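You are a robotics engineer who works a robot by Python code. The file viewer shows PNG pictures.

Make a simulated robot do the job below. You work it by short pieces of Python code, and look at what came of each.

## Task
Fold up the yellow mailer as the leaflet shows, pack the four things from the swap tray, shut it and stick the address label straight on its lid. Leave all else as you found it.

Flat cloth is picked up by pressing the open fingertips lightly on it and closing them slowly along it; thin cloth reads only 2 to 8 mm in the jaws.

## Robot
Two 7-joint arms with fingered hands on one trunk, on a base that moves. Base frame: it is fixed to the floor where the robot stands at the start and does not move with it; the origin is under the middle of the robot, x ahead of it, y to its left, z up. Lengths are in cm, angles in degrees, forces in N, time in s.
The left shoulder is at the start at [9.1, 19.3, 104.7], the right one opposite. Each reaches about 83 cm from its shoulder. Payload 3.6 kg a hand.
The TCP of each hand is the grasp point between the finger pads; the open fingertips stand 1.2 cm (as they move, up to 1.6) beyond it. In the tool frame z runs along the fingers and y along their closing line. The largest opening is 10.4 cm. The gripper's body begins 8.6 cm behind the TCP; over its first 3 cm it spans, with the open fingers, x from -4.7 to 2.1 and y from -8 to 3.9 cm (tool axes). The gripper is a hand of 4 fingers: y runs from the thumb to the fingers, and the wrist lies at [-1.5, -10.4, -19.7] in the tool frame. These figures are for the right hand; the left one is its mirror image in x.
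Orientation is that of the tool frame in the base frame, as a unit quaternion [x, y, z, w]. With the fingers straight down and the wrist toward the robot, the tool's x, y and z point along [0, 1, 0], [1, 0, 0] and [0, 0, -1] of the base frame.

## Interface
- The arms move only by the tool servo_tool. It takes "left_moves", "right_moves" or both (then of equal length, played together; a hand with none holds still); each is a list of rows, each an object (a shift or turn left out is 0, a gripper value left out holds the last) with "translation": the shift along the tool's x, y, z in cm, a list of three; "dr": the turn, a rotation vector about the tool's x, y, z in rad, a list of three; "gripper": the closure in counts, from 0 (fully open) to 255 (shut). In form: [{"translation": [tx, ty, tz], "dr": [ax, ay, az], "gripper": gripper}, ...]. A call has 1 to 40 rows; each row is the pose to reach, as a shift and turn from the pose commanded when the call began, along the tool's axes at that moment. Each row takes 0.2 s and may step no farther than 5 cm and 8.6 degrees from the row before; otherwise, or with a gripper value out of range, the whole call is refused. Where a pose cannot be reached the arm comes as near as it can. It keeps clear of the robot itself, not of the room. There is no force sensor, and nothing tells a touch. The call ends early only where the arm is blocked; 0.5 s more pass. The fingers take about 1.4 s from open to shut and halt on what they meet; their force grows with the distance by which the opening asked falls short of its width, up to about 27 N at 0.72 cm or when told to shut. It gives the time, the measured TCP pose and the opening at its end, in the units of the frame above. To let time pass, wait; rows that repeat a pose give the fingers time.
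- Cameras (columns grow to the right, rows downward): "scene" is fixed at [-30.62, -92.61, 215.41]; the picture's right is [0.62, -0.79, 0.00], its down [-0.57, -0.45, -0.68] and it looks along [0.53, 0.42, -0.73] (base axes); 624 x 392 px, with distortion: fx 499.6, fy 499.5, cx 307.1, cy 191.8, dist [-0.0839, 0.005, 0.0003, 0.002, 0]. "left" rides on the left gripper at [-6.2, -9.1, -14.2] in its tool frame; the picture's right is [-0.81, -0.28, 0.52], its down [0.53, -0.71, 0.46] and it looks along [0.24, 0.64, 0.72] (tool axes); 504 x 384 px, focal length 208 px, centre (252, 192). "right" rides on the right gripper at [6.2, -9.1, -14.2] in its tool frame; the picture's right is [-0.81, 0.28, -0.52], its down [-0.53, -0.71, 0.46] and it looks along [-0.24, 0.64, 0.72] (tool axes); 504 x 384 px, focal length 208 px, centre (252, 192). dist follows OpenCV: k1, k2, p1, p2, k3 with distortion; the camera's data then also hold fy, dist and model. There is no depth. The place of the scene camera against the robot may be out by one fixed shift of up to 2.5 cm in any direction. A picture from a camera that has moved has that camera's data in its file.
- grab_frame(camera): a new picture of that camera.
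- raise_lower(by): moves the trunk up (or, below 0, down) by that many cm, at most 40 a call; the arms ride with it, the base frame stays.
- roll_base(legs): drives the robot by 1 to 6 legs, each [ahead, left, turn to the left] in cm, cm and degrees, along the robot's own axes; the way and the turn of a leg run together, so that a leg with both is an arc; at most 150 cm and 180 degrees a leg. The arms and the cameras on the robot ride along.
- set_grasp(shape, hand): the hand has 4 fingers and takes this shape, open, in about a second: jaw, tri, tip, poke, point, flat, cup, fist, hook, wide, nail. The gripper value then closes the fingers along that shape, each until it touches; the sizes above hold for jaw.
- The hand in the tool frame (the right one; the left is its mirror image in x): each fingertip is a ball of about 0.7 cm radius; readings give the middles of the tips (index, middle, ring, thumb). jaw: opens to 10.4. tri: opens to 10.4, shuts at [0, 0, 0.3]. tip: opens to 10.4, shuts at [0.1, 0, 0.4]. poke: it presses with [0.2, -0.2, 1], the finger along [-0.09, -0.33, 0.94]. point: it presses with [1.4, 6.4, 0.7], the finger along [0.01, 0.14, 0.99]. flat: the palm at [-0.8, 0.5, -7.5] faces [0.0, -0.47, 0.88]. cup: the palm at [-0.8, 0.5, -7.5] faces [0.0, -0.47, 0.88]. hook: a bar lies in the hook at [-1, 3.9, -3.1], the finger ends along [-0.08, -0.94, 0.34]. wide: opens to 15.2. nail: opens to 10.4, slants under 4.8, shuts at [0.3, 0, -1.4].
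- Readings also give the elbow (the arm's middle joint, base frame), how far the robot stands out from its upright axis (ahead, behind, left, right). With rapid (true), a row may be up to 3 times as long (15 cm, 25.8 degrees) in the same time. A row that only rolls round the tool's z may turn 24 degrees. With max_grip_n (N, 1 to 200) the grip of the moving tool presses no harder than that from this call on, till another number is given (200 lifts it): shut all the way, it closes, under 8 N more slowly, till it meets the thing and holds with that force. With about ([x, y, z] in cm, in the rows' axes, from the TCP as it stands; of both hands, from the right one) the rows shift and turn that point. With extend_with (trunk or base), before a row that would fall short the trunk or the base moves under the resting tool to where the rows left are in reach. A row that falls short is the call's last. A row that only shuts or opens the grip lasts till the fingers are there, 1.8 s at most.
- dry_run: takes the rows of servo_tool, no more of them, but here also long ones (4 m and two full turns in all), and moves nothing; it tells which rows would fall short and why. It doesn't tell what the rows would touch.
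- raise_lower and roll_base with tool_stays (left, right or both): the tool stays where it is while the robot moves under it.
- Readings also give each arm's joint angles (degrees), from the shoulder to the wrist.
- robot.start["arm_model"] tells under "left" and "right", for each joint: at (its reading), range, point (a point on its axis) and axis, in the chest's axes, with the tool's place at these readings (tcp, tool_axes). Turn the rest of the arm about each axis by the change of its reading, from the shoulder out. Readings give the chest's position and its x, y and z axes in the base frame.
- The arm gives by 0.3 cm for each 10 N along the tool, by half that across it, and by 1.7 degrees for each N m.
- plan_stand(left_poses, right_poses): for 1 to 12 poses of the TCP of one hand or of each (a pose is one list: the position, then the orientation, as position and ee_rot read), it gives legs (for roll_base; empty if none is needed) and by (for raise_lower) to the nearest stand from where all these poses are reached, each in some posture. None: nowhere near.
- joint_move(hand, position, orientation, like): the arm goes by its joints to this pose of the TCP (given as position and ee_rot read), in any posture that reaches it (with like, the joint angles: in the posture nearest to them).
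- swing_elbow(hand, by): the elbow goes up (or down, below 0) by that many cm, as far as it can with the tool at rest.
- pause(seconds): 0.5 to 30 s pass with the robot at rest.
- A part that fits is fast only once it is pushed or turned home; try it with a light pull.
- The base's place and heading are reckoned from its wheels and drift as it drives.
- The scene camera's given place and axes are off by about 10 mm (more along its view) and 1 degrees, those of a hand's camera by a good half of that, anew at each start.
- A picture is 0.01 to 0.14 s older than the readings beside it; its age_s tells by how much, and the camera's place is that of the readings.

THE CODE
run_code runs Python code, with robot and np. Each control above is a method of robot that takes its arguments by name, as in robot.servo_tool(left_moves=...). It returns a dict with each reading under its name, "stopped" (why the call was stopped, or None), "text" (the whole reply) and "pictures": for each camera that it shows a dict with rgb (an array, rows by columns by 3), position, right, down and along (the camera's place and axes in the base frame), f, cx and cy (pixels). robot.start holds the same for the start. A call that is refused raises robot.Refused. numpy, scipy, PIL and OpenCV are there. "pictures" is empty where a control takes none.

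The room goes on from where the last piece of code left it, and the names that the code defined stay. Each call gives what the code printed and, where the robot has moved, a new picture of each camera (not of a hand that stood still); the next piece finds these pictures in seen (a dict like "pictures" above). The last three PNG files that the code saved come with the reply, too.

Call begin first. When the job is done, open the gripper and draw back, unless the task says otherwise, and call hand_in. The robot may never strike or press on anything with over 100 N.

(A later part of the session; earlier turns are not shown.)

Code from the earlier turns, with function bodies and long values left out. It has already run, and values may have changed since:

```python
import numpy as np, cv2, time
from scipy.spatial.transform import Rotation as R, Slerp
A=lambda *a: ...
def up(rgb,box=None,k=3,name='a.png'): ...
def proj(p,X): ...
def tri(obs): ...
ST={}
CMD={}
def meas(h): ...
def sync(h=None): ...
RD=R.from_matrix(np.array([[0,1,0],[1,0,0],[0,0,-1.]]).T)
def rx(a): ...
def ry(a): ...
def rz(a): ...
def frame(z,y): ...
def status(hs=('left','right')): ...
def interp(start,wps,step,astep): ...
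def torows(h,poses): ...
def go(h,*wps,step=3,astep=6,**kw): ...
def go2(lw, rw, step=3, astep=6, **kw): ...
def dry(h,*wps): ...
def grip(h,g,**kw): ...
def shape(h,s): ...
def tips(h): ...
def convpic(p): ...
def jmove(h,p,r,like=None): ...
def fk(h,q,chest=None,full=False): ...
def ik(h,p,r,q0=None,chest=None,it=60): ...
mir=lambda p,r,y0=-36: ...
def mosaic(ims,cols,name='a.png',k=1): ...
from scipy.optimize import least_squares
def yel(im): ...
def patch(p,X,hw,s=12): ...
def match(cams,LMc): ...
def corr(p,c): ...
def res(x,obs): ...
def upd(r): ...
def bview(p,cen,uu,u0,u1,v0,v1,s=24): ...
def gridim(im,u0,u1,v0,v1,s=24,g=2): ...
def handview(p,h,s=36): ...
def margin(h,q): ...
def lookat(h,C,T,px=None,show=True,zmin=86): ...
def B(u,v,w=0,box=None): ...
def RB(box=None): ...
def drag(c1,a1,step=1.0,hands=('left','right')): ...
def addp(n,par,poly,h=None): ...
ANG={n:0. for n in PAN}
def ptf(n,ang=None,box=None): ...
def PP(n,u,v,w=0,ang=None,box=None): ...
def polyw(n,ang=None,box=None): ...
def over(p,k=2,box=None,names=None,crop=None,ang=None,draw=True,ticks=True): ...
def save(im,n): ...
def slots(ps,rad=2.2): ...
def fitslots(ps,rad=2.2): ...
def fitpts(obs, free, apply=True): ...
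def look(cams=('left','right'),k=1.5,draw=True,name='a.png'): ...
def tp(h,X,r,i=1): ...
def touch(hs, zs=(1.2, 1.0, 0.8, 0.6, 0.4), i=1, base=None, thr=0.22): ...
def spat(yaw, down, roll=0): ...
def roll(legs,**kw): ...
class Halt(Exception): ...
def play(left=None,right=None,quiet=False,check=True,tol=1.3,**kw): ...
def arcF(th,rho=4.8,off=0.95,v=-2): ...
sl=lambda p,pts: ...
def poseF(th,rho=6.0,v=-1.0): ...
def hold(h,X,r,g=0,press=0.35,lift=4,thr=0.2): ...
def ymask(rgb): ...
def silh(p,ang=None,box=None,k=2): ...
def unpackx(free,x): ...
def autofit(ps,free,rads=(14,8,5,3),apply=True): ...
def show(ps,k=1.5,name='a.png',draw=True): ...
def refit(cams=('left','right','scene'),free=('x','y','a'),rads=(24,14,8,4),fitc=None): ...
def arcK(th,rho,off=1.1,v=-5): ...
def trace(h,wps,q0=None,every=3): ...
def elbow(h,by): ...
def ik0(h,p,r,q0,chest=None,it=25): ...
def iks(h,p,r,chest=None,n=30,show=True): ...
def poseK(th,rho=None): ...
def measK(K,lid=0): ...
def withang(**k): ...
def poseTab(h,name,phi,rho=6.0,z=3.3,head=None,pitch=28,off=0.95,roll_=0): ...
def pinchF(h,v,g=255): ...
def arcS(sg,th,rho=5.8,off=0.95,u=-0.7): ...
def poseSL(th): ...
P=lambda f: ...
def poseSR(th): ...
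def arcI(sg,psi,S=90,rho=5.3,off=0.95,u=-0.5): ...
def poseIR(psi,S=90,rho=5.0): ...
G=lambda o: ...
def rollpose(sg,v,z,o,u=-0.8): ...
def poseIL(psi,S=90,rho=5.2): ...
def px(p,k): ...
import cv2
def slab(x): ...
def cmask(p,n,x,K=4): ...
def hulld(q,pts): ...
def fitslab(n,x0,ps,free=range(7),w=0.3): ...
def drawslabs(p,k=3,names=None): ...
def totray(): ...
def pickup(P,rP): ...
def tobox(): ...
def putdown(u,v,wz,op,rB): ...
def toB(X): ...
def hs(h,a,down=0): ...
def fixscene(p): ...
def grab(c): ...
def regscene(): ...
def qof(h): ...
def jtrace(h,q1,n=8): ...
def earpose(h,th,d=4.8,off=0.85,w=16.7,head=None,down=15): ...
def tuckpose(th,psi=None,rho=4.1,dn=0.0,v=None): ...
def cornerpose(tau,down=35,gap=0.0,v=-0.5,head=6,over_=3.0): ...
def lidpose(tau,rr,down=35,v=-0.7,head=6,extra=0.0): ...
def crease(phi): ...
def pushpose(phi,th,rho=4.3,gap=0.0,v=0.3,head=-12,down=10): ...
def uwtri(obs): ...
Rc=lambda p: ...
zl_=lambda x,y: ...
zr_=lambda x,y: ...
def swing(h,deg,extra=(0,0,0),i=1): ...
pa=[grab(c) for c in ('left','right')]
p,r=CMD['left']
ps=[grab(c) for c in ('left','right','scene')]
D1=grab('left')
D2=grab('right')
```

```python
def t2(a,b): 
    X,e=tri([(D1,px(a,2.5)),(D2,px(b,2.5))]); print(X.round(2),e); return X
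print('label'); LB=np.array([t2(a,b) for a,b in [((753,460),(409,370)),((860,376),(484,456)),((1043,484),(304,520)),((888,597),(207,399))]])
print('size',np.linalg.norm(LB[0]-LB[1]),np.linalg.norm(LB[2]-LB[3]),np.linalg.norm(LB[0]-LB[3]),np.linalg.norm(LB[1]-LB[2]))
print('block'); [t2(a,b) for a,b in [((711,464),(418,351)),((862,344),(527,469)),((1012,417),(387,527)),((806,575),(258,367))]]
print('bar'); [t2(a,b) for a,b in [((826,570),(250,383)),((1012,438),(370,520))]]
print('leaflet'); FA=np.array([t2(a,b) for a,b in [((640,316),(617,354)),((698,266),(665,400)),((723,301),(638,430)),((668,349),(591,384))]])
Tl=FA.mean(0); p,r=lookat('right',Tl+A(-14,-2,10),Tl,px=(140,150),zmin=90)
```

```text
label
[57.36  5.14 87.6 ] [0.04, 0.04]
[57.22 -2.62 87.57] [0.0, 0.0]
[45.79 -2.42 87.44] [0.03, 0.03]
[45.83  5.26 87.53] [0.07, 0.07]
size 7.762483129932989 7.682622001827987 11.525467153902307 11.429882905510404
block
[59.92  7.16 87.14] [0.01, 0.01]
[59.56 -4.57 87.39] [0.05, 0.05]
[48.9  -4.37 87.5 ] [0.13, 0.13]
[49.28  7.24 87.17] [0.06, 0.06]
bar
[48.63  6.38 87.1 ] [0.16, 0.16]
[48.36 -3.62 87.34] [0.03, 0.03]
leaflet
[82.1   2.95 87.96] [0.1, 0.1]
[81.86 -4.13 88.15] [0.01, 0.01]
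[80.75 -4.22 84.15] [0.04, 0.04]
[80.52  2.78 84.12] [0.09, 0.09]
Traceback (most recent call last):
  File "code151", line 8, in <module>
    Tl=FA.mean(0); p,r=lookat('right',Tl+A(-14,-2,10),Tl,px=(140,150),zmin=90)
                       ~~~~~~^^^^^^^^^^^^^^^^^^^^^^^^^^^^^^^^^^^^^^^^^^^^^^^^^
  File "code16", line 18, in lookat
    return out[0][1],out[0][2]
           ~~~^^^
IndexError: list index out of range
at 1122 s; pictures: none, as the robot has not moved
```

```python
go('right',((44,-26,100),rz(15)*ry(-15)*RD),quiet=True)
roll([[10,0,0]])
for tgt in [((69,12,97),rz(-5)*ry(-15)*RD)]:
    go('left',tgt,step=3,astep=5)
upd(robot.pause(seconds=0.5)); E1=grab('left')
up(E1['rgb'],None,2.5,'a.png')
```

```text
base [-5.25, -19.62, -6.8] None
left pos [69.11 12.07 96.89] err [ 0.11  0.07 -0.11] roterr [ 0.16  0.29 -0.23] w 3.13 q [89.0, 34.0, -19.9, 72.7, 40.7, -70.2, 1.4]
t 1126.9 stopped None
at 1127 s; pictures: scene, right, left, a.png
```

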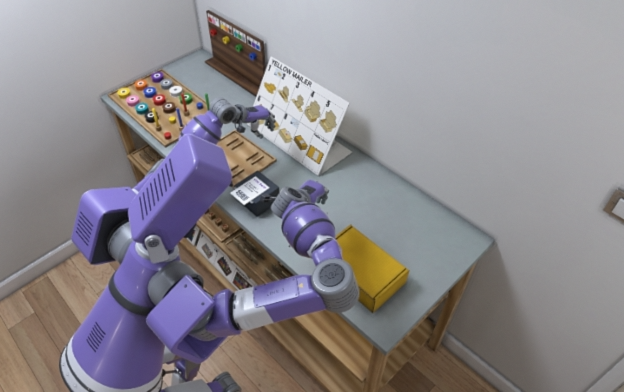

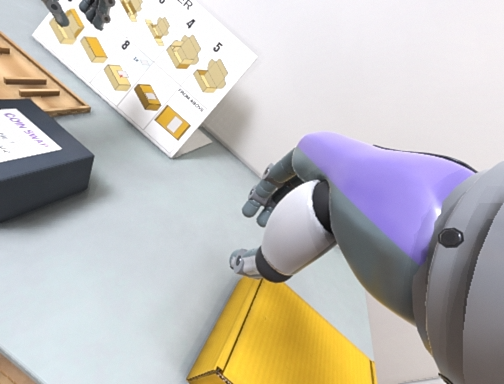

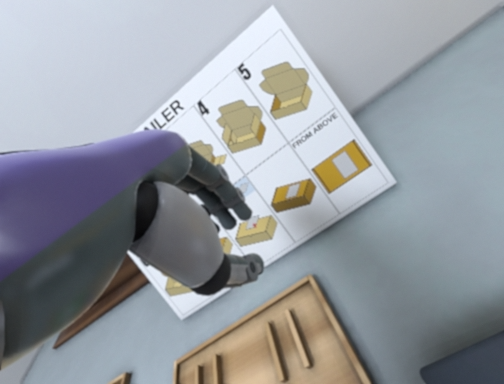

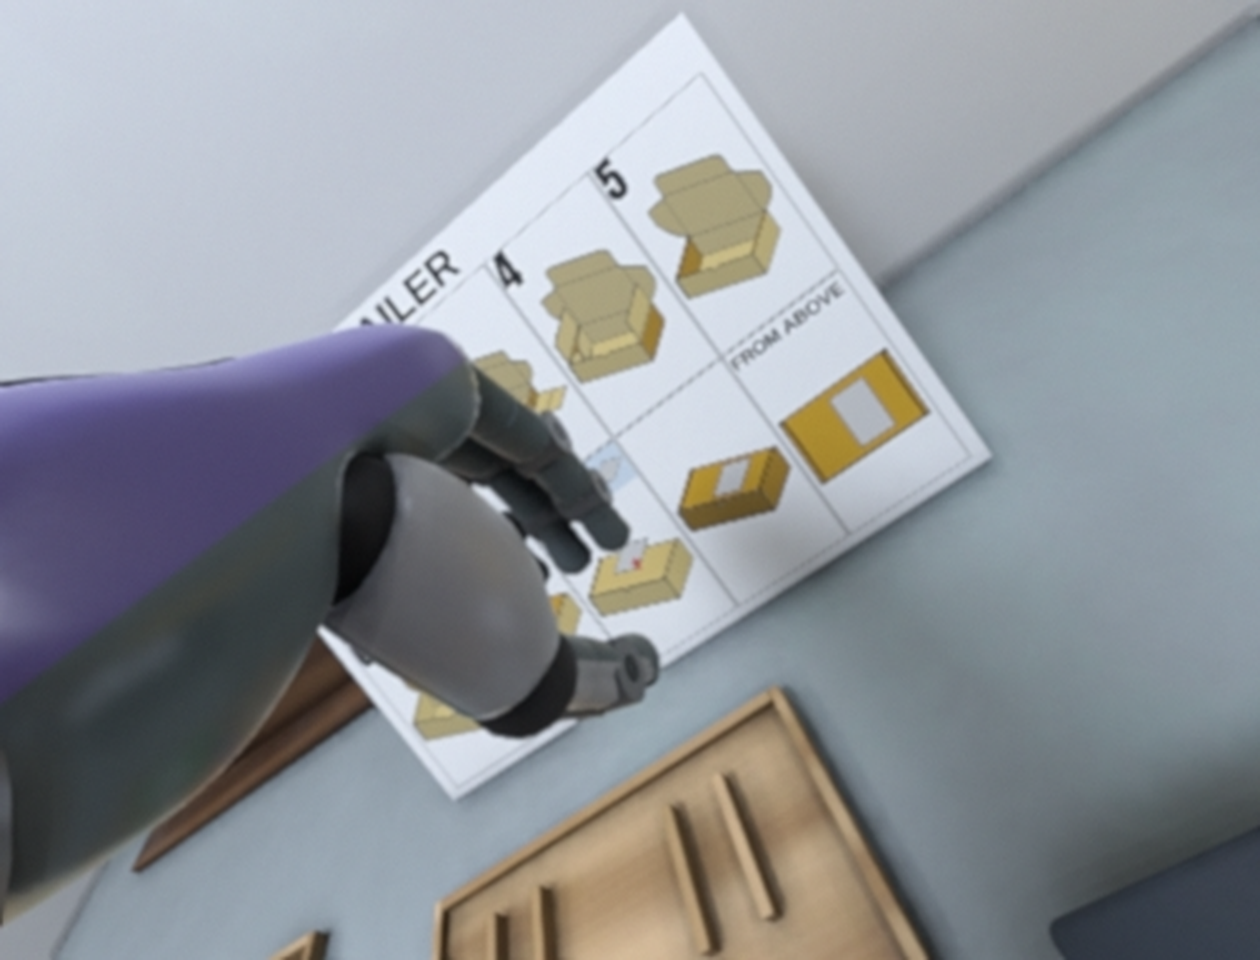

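```python
go('left',((73,10,89),rz(-5)*ry(-15)*RD),step=2)
upd(robot.pause(seconds=0.5)); E2=grab('left')
up(E2['rgb'],(260,40,460,220),6,'a.png')
```

```text
left pos [72.91  9.9  88.88] err [-0.09 -0.1  -0.12] roterr [ 0.14  0.13 -0.07] w 3.13 q [87.6, 27.1, -22.3, 59.1, 37.2, -57.0, -2.2]
t 1128.8 stopped None
at 1129 s; pictures: scene, left, a.png
```

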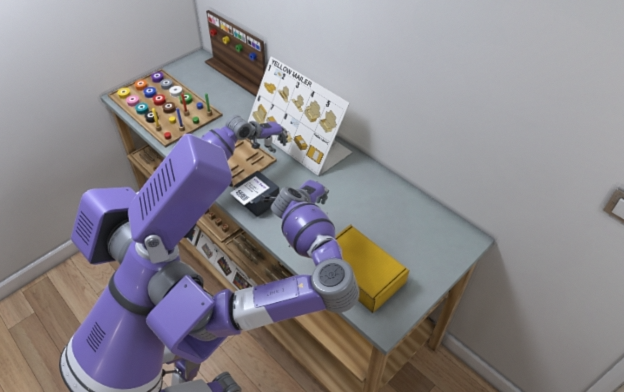

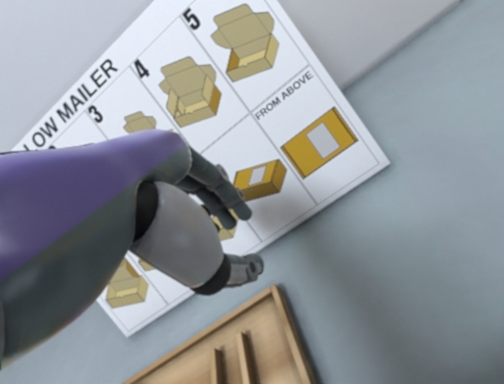

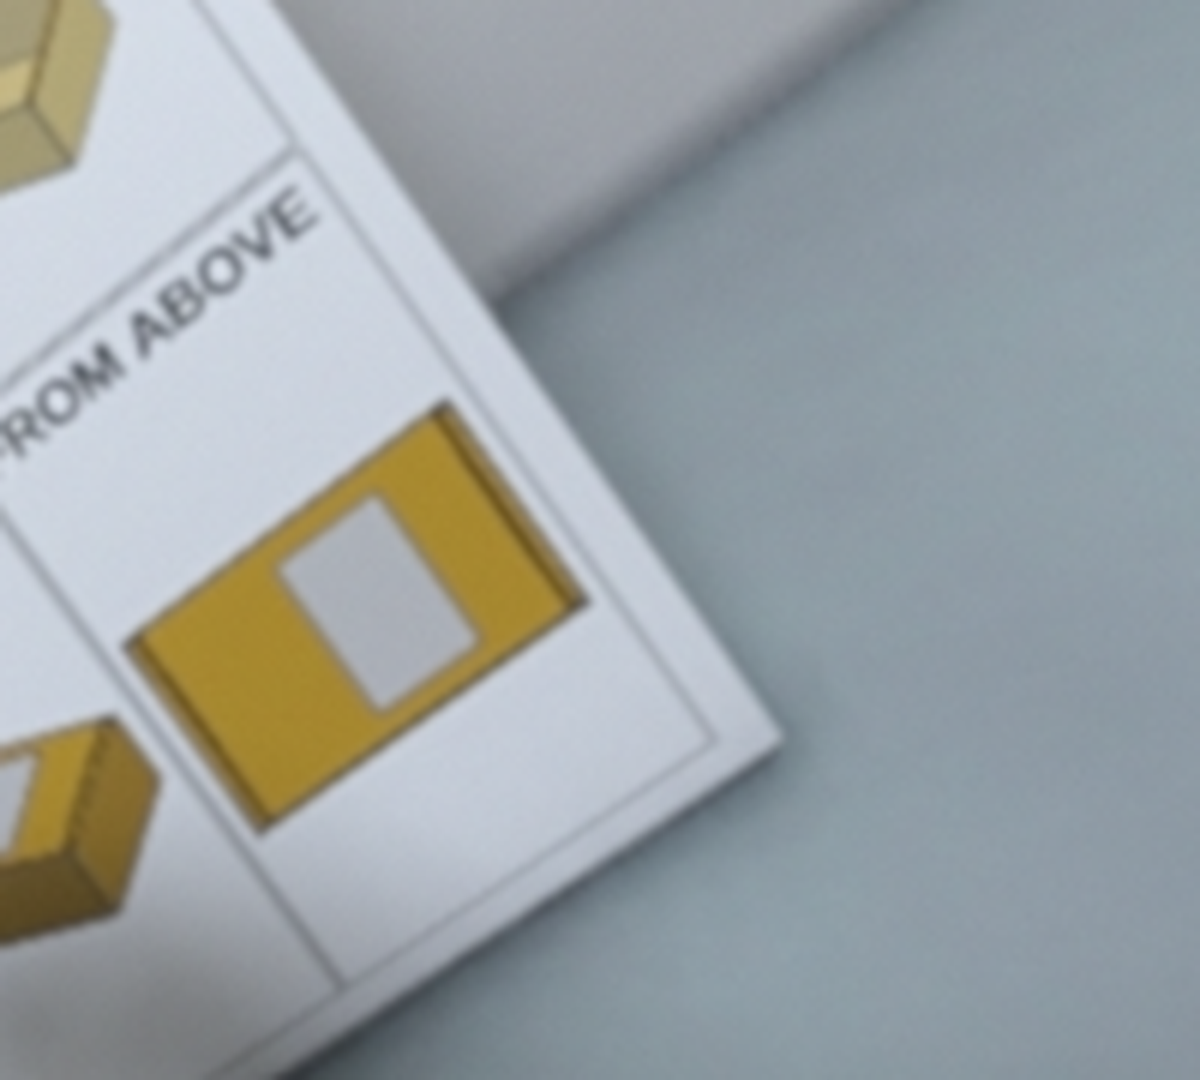

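```python
Hm=cv2.getPerspectiveTransform(np.float32([(122,646),(448,398),(590,603),(260,834)]),np.float32([(7.8,12.2),(7.8,-12.2),(-7.8,-12.2),(-7.8,12.2)]))
q=cv2.perspectiveTransform(np.float32([[(275,569),(375,490),(481,639),(381,716)]]),Hm)[0]; print(q.round(2),q.mean(0))
go('left',((68,12,97),None),((50,14,100),rz(-10)*ry(-10)*RD),step=3)
roll([[-10,0,0]])
# rectified view of panels 8, 9 and the top view from the farther picture
up(E1['rgb'],(220,130,390,260),8,'a.png')
```

```text
[[ 5.79  1.72]
 [ 5.98 -5.81]
 [-5.67 -5.86]
 [-6.    1.68]] [ 0.02 -2.07]
left pos [ 49.82  14.07 100.15] err [-0.18  0.07  0.15] roterr [ 0.17 -0.17  0.24] w 3.13 q [62.2, 56.3, 1.8, 115.3, 60.7, -87.6, 12.8]
t 1131.9 stopped None
base [-15.14, -18.17, -6.9] None
at 1133 s; pictures: scene, right, left, a.png
```

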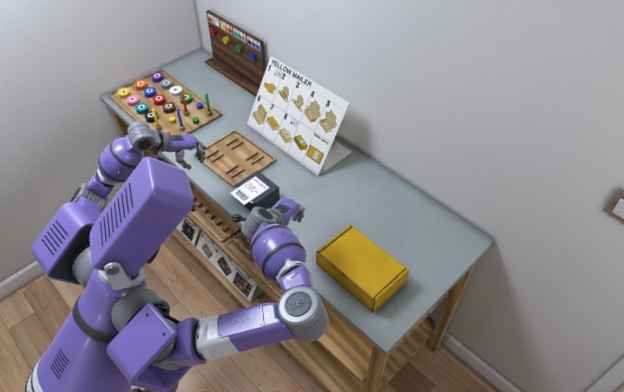

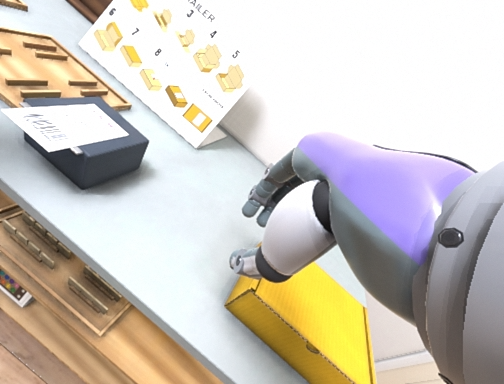

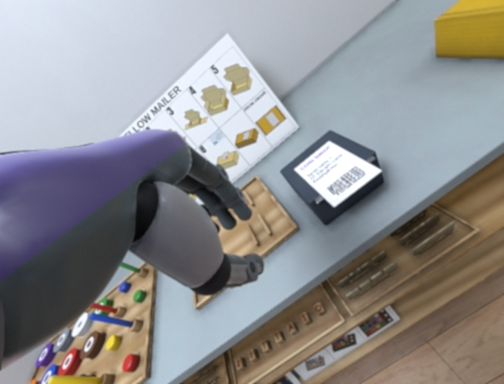

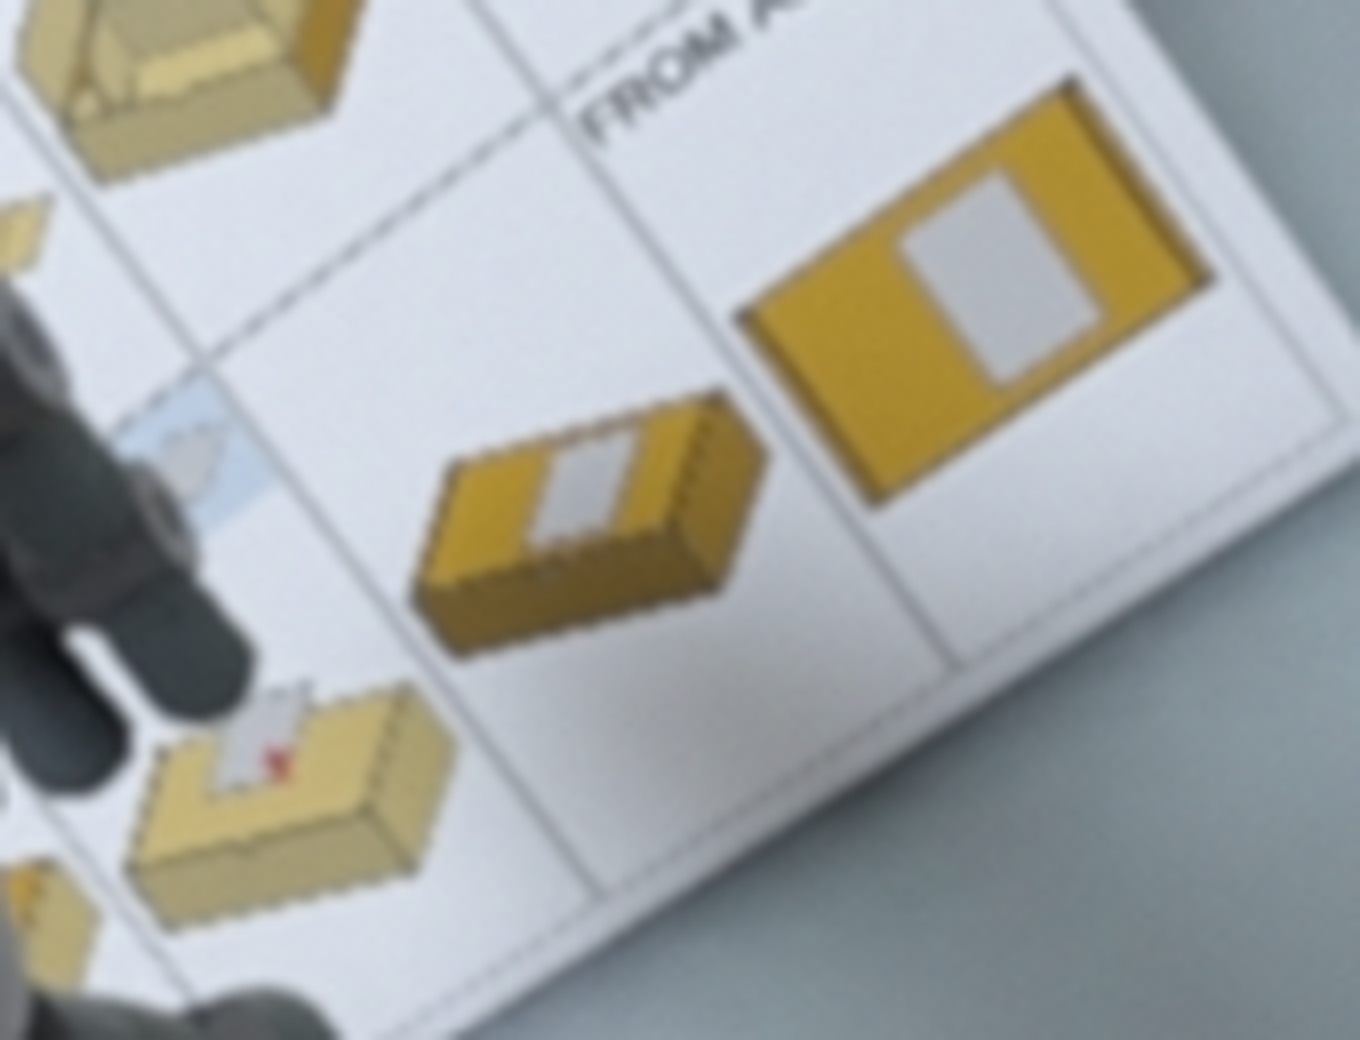

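```python
shape('left','tri'); upd(robot.pause(seconds=1)); sync(); print(ST['left_fingertips'])
grip('left',255); upd(robot.pause(seconds=0.5)); print(ST['left_fingertips'])
grip('left',G(3)); upd(robot.pause(seconds=0.5)); print(ST['left_fingertips'])
rK=rz(-0.8)*ry(-86)*RD
iks('left',(46.6,1.3,87.5),rK,n=16)
go('left',((38,10,98),rz(-5)*ry(-45)*RD),((38,3,91),rK),step=2.5,astep=5)
go('right',((46,-15,92),rz(40)*ry(-25)*RD),step=2.5,astep=5)
upd(robot.pause(seconds=0.5)); D3=grab('left'); D4=grab('right'); mosaic([D3,D4],2,'a.png',k=1.5)
```

```text
[[-0.79, 5.81, 0.37], [0.9, 5.88, 0.4], [2.48, -0.74, -5.63], [-0.05, -5.99, 0.16]]
left pos [ 39.87  14.16 100.07] err [ 0.   -0.01  0.  ] roterr [0. 0. 0.] w 0.0 q [62.4, 56.2, 1.6, 115.2, 60.7, -87.7, 12.8]
t 1139.2 stopped None
[[-0.92, 0.16, 0.27], [0.9, 0.08, 0.24], [2.52, -0.67, -6.1], [-0.05, -0.04, 0.11]]
left pos [ 39.87  14.17 100.06] err [ 0.    0.   -0.01] roterr [0. 0. 0.] w 2.79 q [62.4, 56.2, 1.6, 115.2, 60.7, -87.7, 12.8]
t 1140.9 stopped None
[[-0.88, 2.17, 0.41], [0.9, 2.18, 0.39], [2.52, -0.68, -5.5], [0.0, -2.41, 0.26]]
  elbow [-3.  2. 81.] [31.  6.  1. 92.  3. 32.  3.] margin 29
  elbow [-1. -6. 81.] [ 34. -12.  20.  92. -41.  39.  35.] margin 11
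  elbow [-2.  6. 81.] [ 31.  13.  -7.  92.  23.  34. -11.] margin 36
  elbow [-0. -8. 82.] [ 36. -17.  26.  92. -50.  42.  41.] margin 6
  elbow [  1. -10.  82.] [  37.  -19.   29.   92.  125.  -45. -136.] margin 4
  elbow [  1. -10.  82.] [ 37. -20.  30.  92. -55.  45.  44.] margin 3
  elbow [  1. -11.  83.] [  39.  -22.   33.   92.  120.  -48. -134.] margin 1
  elbow [-0. 13. 84.] [ 36.  28. -25.  92.  54.  44. -32.] margin 51
  elbow [-0. 14. 84.] [  36.   30.  -27.   92. -123.  -46.  146.] margin 26
  elbow [ 6. 20. 91.] [ 57.  46. -65.  92. -95. -69. 137.] margin 35
  elbow [ 9. 21. 94.] [ 68.  48. -80.  92. -88. -77. 136.] margin 36
left pos [37.92  2.89 91.17] err [-0.08 -0.11  0.17] roterr [-0.21 -0.39 -0.31] w 2.78 q [14.4, 13.0, 0.5, 113.4, 18.9, 27.8, -7.2]
t 1145.2 stopped None
right pos [ 45.86 -15.01  91.94] err [-0.14 -0.01 -0.06] roterr [-0.26  0.02  0.14] w 2.96 q [123.4, 32.9, -104.4, 106.9, 28.2, -35.1, 71.8]
t 1146.9 stopped None
at 1147 s; pictures: scene, right, left, a.png
```

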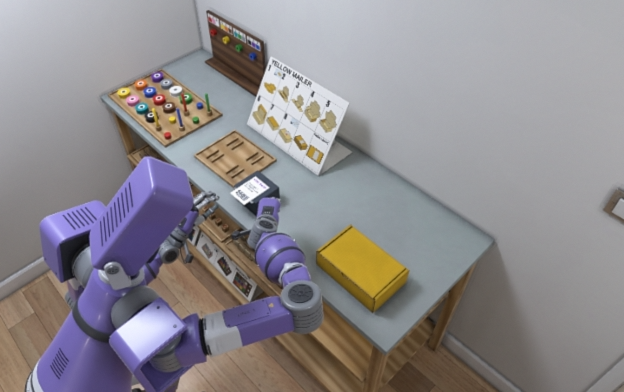

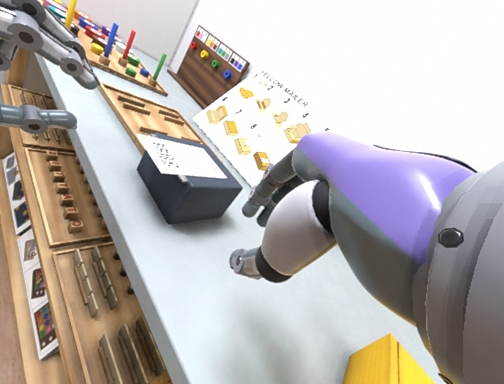

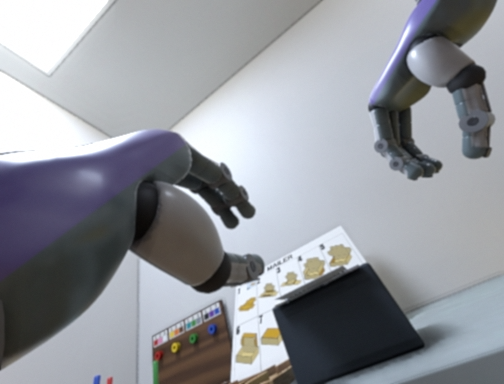

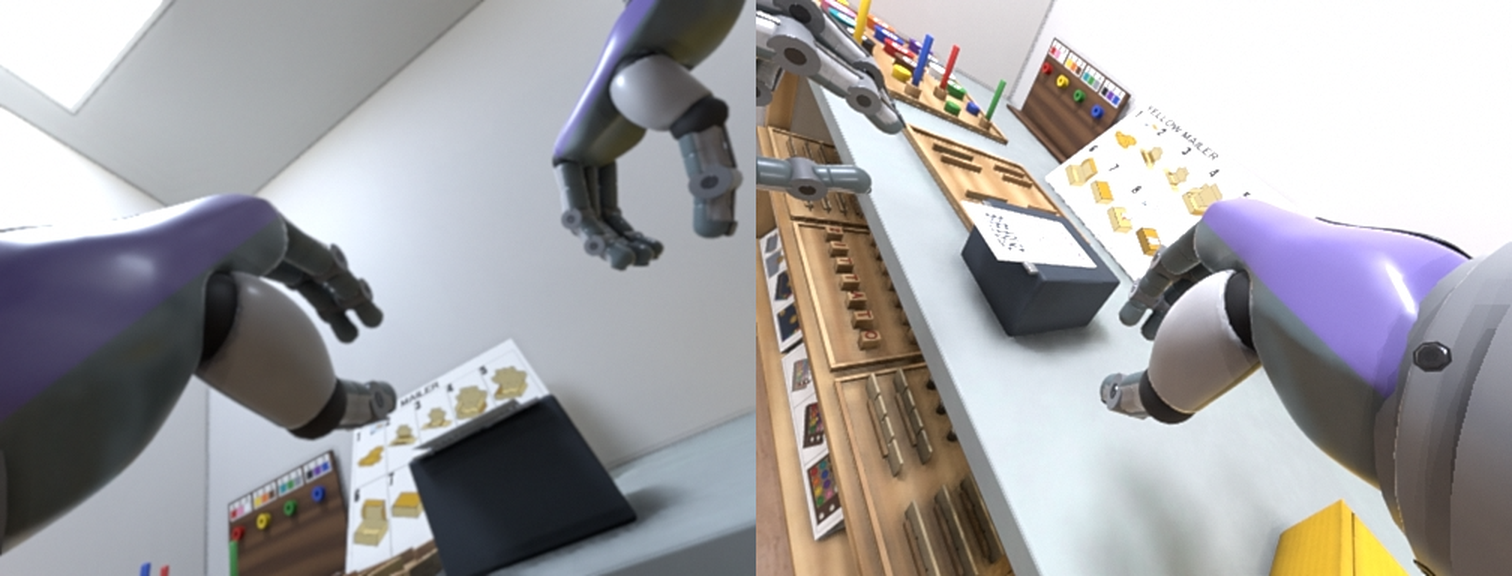

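```python
go('left',((42.5,1.3,87.7),rK),step=1.5)
upd(robot.pause(seconds=0.5)); D3=grab('left'); D4=grab('right')
def drawpoly(p,P,k,crop,col=(255,0,0),pts=None):
    x0,y0,x1,y1=crop; im=cv2.resize(np.asarray(p['rgb'],np.uint8)[y0:y1,x0:x1],None,fx=k,fy=k,interpolation=cv2.INTER_CUBIC)
    if P is not None:
        P=A(P); Q=np.concatenate([np.linspace(a,b,8) for a,b in zip(P,np.roll(P,-1,0))]); q=(proj(p,Q)+0.5-A(x0,y0))*k
        if np.isfinite(q).all(): cv2.polylines(im,[q.astype(np.int32)],True,col,1)
    if pts is not None:
        for t in (proj(p,pts)+0.5-A(x0,y0))*k:
            if np.isfinite(t).all(): cv2.circle(im,tuple(t.astype(int)),4,(0,255,0),1)
    return im
mosaic([drawpoly(D3,LB,5,(200,160,360,300),pts=tips('left')),drawpoly(D4,LB,5,(80,90,240,230),pts=tips('left'))],2,'a.png')
```

```text
left pos [42.41  1.14 87.89] err [-0.09 -0.16  0.19] roterr [-0.16 -0.22 -0.14] w 2.78 q [23.2, 11.5, -3.8, 100.0, 17.7, 32.8, -8.0]
t 1148.5 stopped None
at 1149 s; pictures: scene, left, a.png
```

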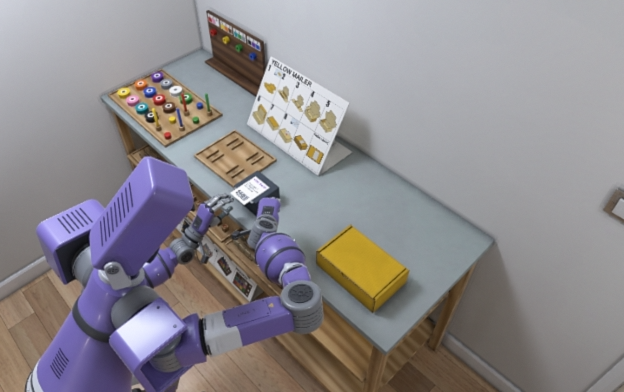

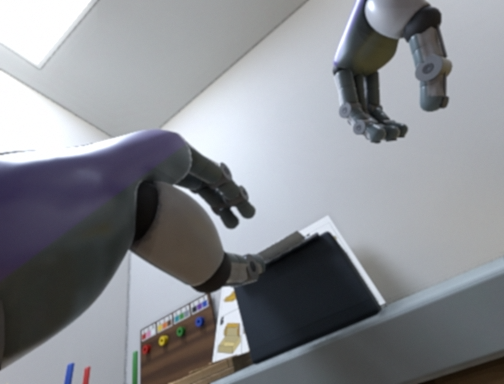

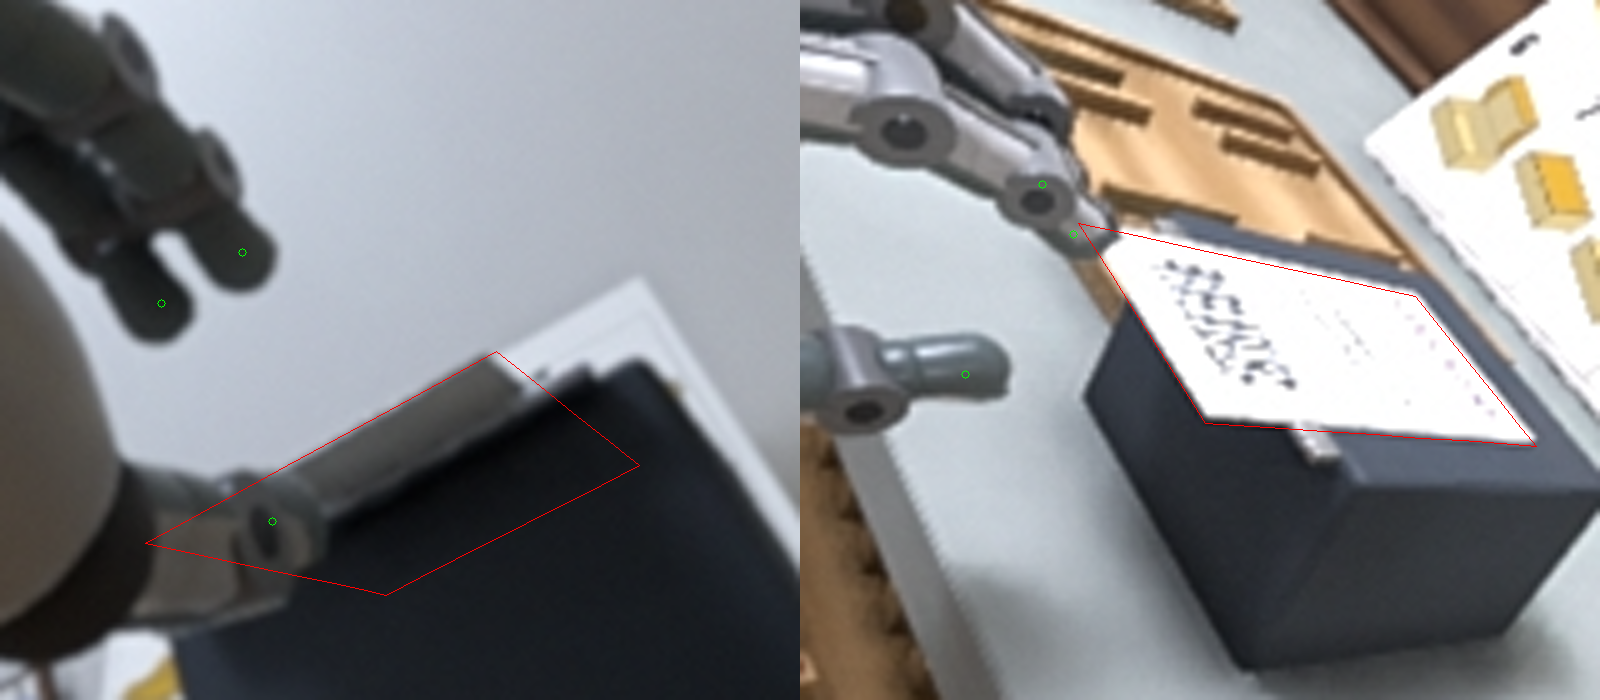

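```python
go('left',((44.5,1.4,87.45),rK),((46.8,1.4,87.45),rK),step=0.8)
print(tips('left'))
grip('left',255,max_grip_n=15); upd(robot.pause(seconds=0.5)); print(ST['left_fingertips'],tips('left'))
D3=grab('left'); D4=grab('right')
mosaic([drawpoly(D3,LB,5,(180,140,340,280),pts=tips('left')),drawpoly(D4,LB,5,(80,90,240,230),pts=tips('left'))],2,'a.png')
```

```text
left pos [46.81  1.22 87.5 ] err [ 0.01 -0.18  0.05] roterr [-0.22 -0.28 -0.31] w 2.78 q [31.5, 11.2, -5.2, 90.9, 17.2, 33.6, -7.1]
t 1150.7 stopped None
[[47.34  0.33 89.64]
 [47.35  2.11 89.65]
 [41.32  3.84 87.17]
 [46.91  1.21 85.08]]
left pos [46.81  1.22 87.56] err [ 0.01 -0.18  0.11] roterr [-0.22 -0.28 -0.31] w 0.03 q [31.5, 11.2, -5.2, 90.9, 17.2, 33.7, -7.0]
t 1152.2 stopped None
[[-0.78, 0.36, 0.52], [0.81, 0.47, 0.32], [2.55, -0.68, -6.22], [-0.01, -0.57, 0.24]] [[47.32  0.42 87.94]
 [47.16  2.01 88.06]
 [40.6   3.87 87.3 ]
 [47.    1.19 87.03]]
at 1153 s; pictures: scene, left, a.png
```

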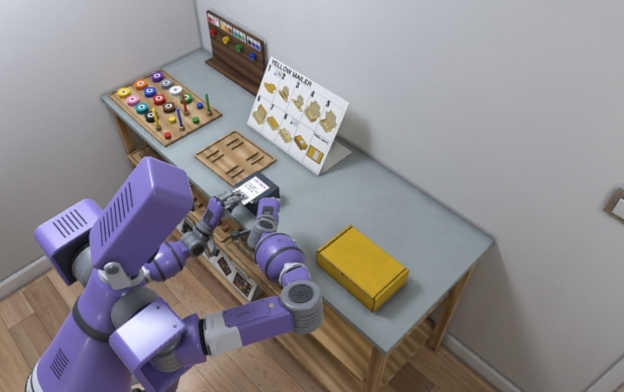

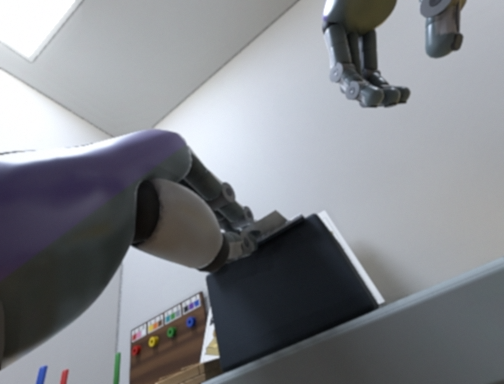

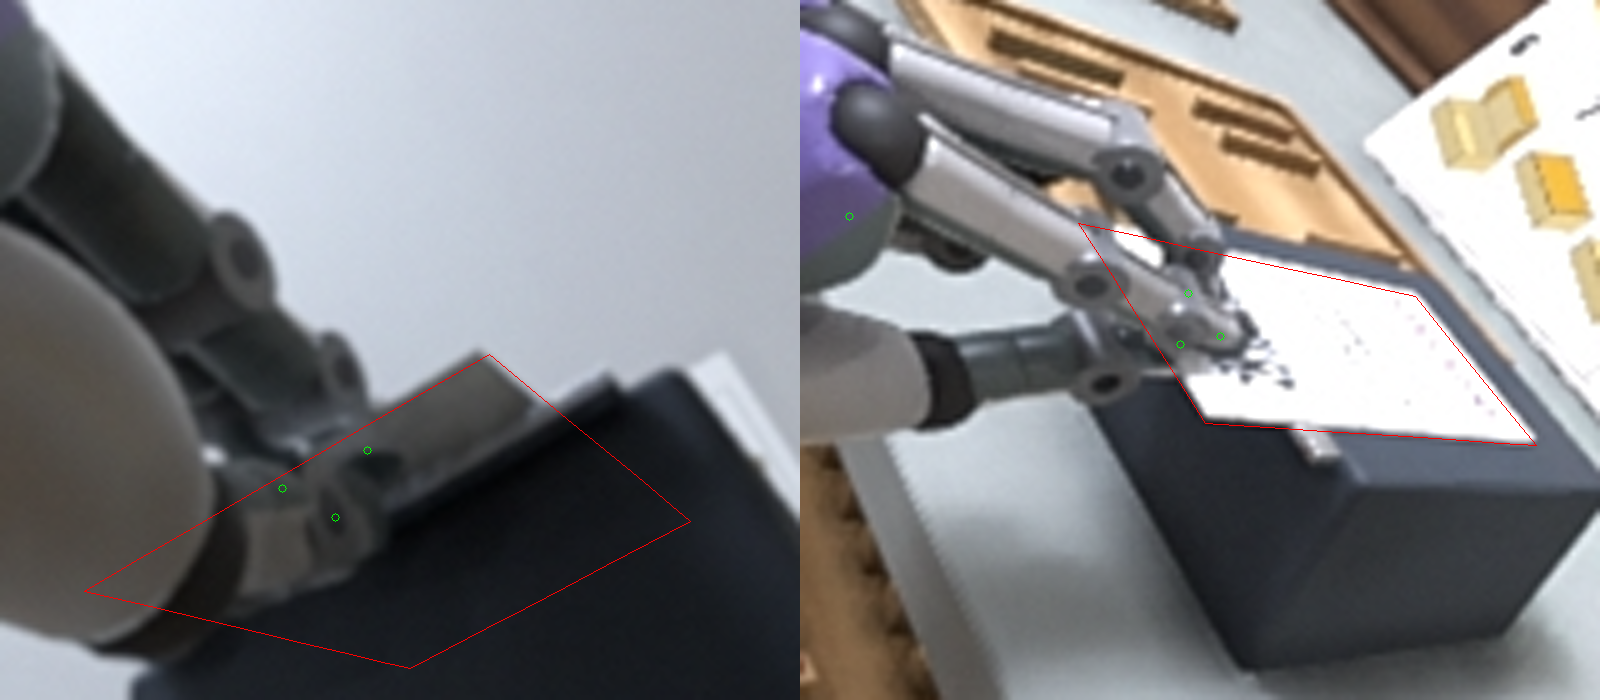

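```python
p0=CMD['left'][0].copy()
go('left',(p0+A(-0.15,0,0.5),rK),(p0+A(-0.3,0,1.0),rK),step=0.2)
upd(robot.pause(seconds=0.5)); print(ST['left_fingertips'])
D3=grab('left'); D4=grab('right')
mosaic([drawpoly(D3,LB,5,(180,140,340,280)),drawpoly(D4,LB,5,(100,90,260,230))],2,'a.png')
```

```text
left pos [46.38  1.23 88.47] err [-0.12 -0.17  0.02] roterr [-0.17 -0.21 -0.49] w 0.03 q [30.8, 11.1, -4.7, 93.6, 17.4, 31.6, -7.5]
t 1154.3 stopped None
[[-1.02, 0.14, 0.26], [0.85, 0.38, 0.32], [2.58, -0.43, -6.53], [0.05, -0.73, 0.31]]
at 1155 s; pictures: scene, left, a.png
```

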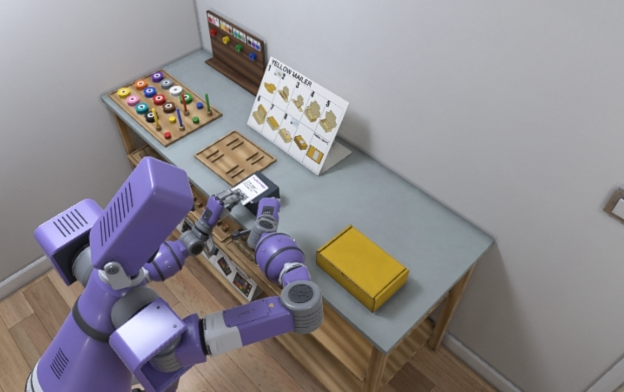

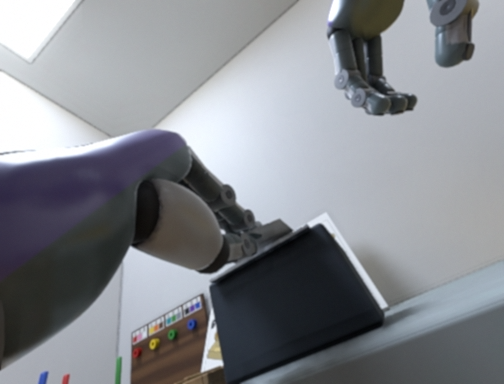

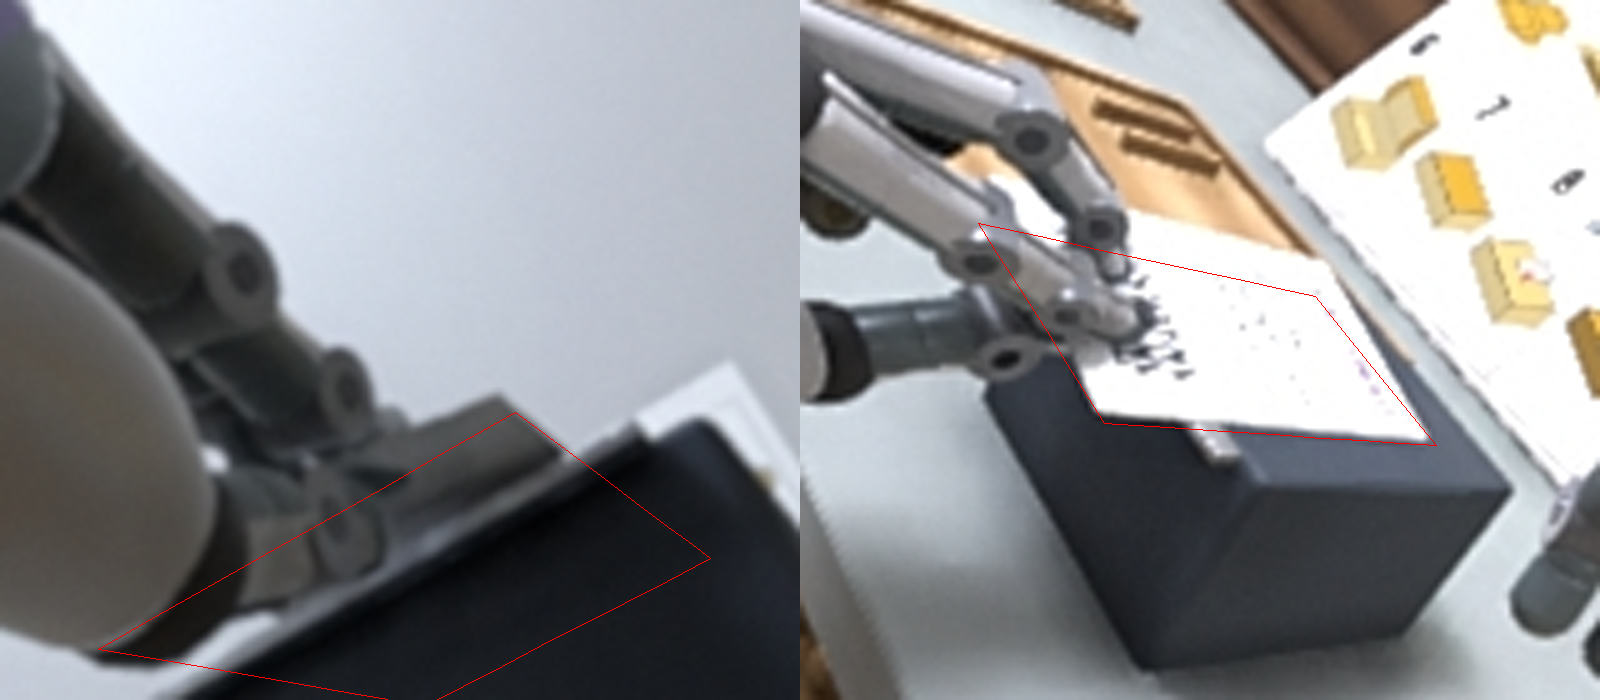

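```python
go('left',(p0+A(-0.6,0,2.5),rK),(p0+A(-1,0,6),rK),step=0.5)
upd(robot.pause(seconds=0.5)); print(ST['left_fingertips'])
F1=grab('left'); F2=grab('right')
go('right',((48,-13,103),rz(25)*ry(-10)*RD),step=2.5,astep=5)
upd(robot.pause(seconds=0.5)); F3=grab('right'); F4=grab('left')
mosaic([drawpoly(F1,None,4,(160,160,360,320)),drawpoly(F2,None,4,(90,40,290,200)),drawpoly(F3,None,4,(50,100,250,260))],2,'a.png')
```

```text
left pos [45.77  1.38 93.43] err [-0.03 -0.02 -0.02] roterr [-0.17 -0.1  -0.26] w 0.03 q [29.4, 10.5, -2.0, 104.6, 18.3, 21.4, -8.8]
t 1157.6 stopped None
[[-0.95, 0.12, 0.37], [0.81, 0.5, 0.38], [2.58, -0.43, -6.53], [-0.1, -0.72, 0.3]]
right pos [ 48.06 -13.1  102.87] err [ 0.06 -0.1  -0.13] roterr [-0.17  0.27 -0.  ] w 2.96 q [143.8, 18.1, -104.0, 91.1, 71.7, -53.4, 59.9]
t 1159.7 stopped None
at 1160 s; pictures: scene, right, left, a.png
```

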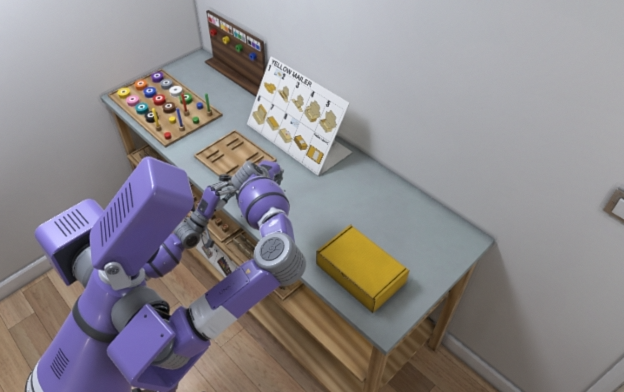

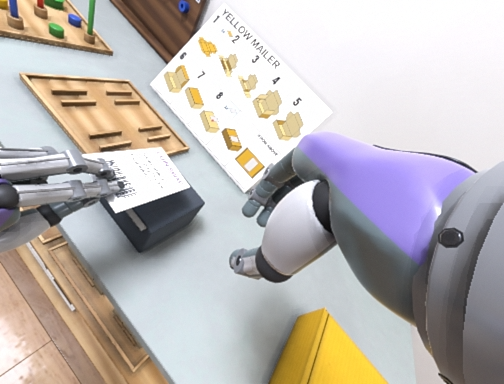

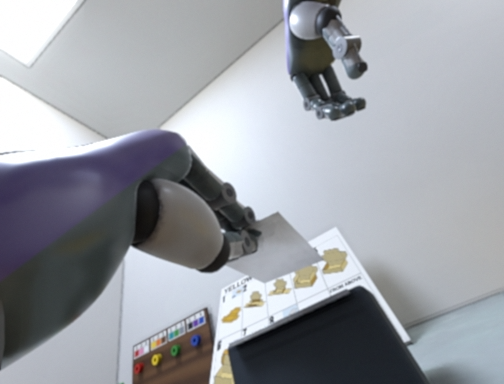

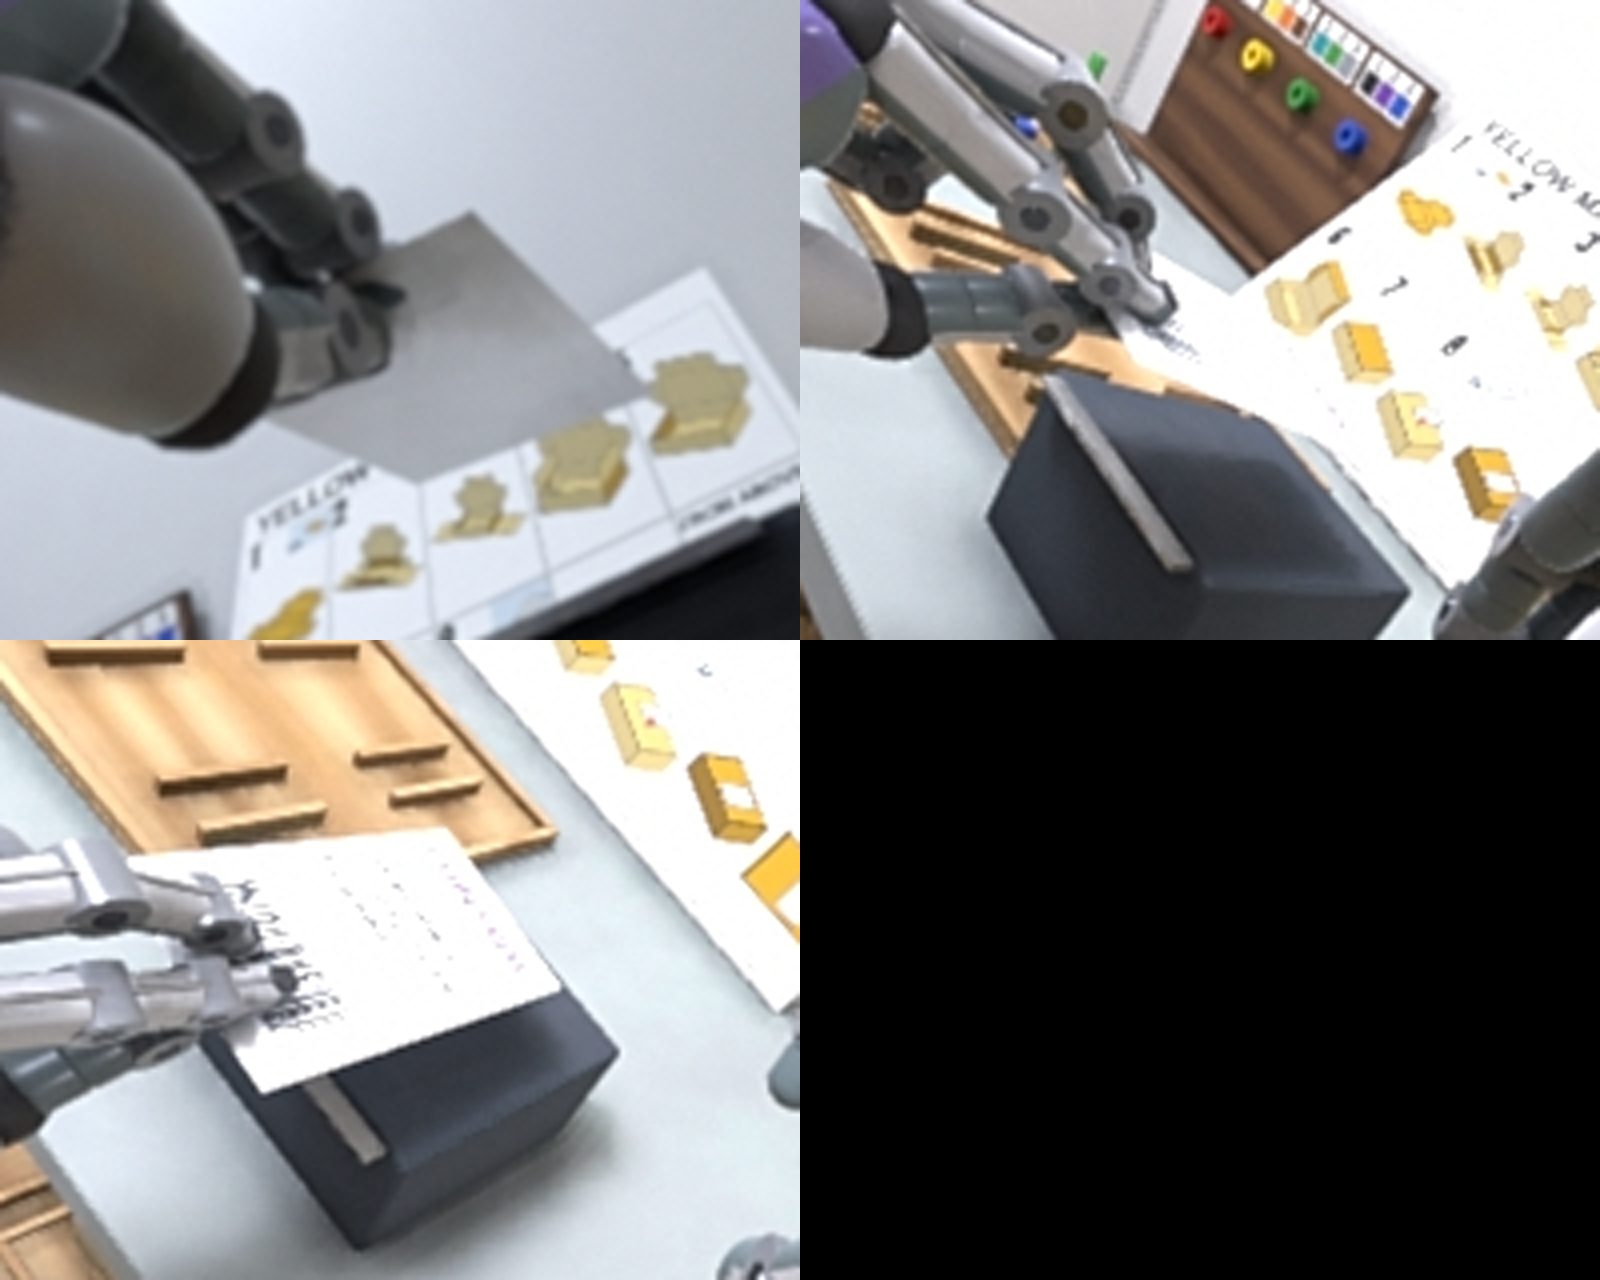

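```python
LW,LL=7.68,11.52
LLOC=A([[LL/2,LW/2,0],[LL/2,-LW/2,0],[-LL/2,-LW/2,0],[-LL/2,LW/2,0]])  # far-left, far-right, near-right, near-left
def lcorn(c,r): return c+r.apply(LLOC)
def cp(q,k,o): return A((q[0]+0.5)/k-0.5+o[0],(q[1]+0.5)/k-0.5+o[1])
def fitlabel(obs,c0,r0):
    def f(x):
        P=lcorn(c0+x[:3],R.from_rotvec(x[3:])*r0); return np.concatenate([proj(p,P[i])[0]-uv for p,i,uv in obs])
    so=least_squares(f,np.zeros(6)); c=c0+so.x[:3]; r=R.from_rotvec(so.x[3:])*r0
    print('c',c.round(2),'yaw,pitch,roll',r.as_euler('ZYX',degrees=True).round(2),'res',so.fun.round(1)); return c,r
obs=[(F4,2,cp((470,209),4,(160,160))),(F4,1,cp((655,397),4,(160,160))),(F4,0,cp((419,483),4,(160,160))),
     (F3,2,cp((263,453),4,(50,100))),(F3,1,cp((561,350),4,(50,100))),(F3,0,cp((443,187),4,(50,100)))]
c,r=fitlabel(obs,A(50.5,1.3,93.5),R.identity())
pm,rm=meas('left'); LIN=(rm.inv().apply(c-pm),rm.inv()*r); print(LIN[0].round(2)); print(r.inv().apply(tips('left')-c).round(2))
mosaic([drawpoly(F4,lcorn(c,r),4,(160,160,360,320)),drawpoly(F3,lcorn(c,r),4,(50,100,250,260)),drawpoly(F2,lcorn(c,r),4,(90,40,290,200))],2,'a.png')
```

```text
c [50.44  1.49 92.79] yaw,pitch,roll [-0.1   7.63  6.55] res [ 0.5 -0.4  1.   0.1 -1.   0.8 -1.  -0.   0.3 -0.9  1.1 -0.5]
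[ 0.22 -0.33  4.7 ]
[[ -4.4   -1.14   0.51]
 [ -4.36   0.71   0.46]
 [-11.16   2.41  -1.14]
 [ -4.43  -0.3   -0.52]]
at 1160 s; pictures: a.png
```

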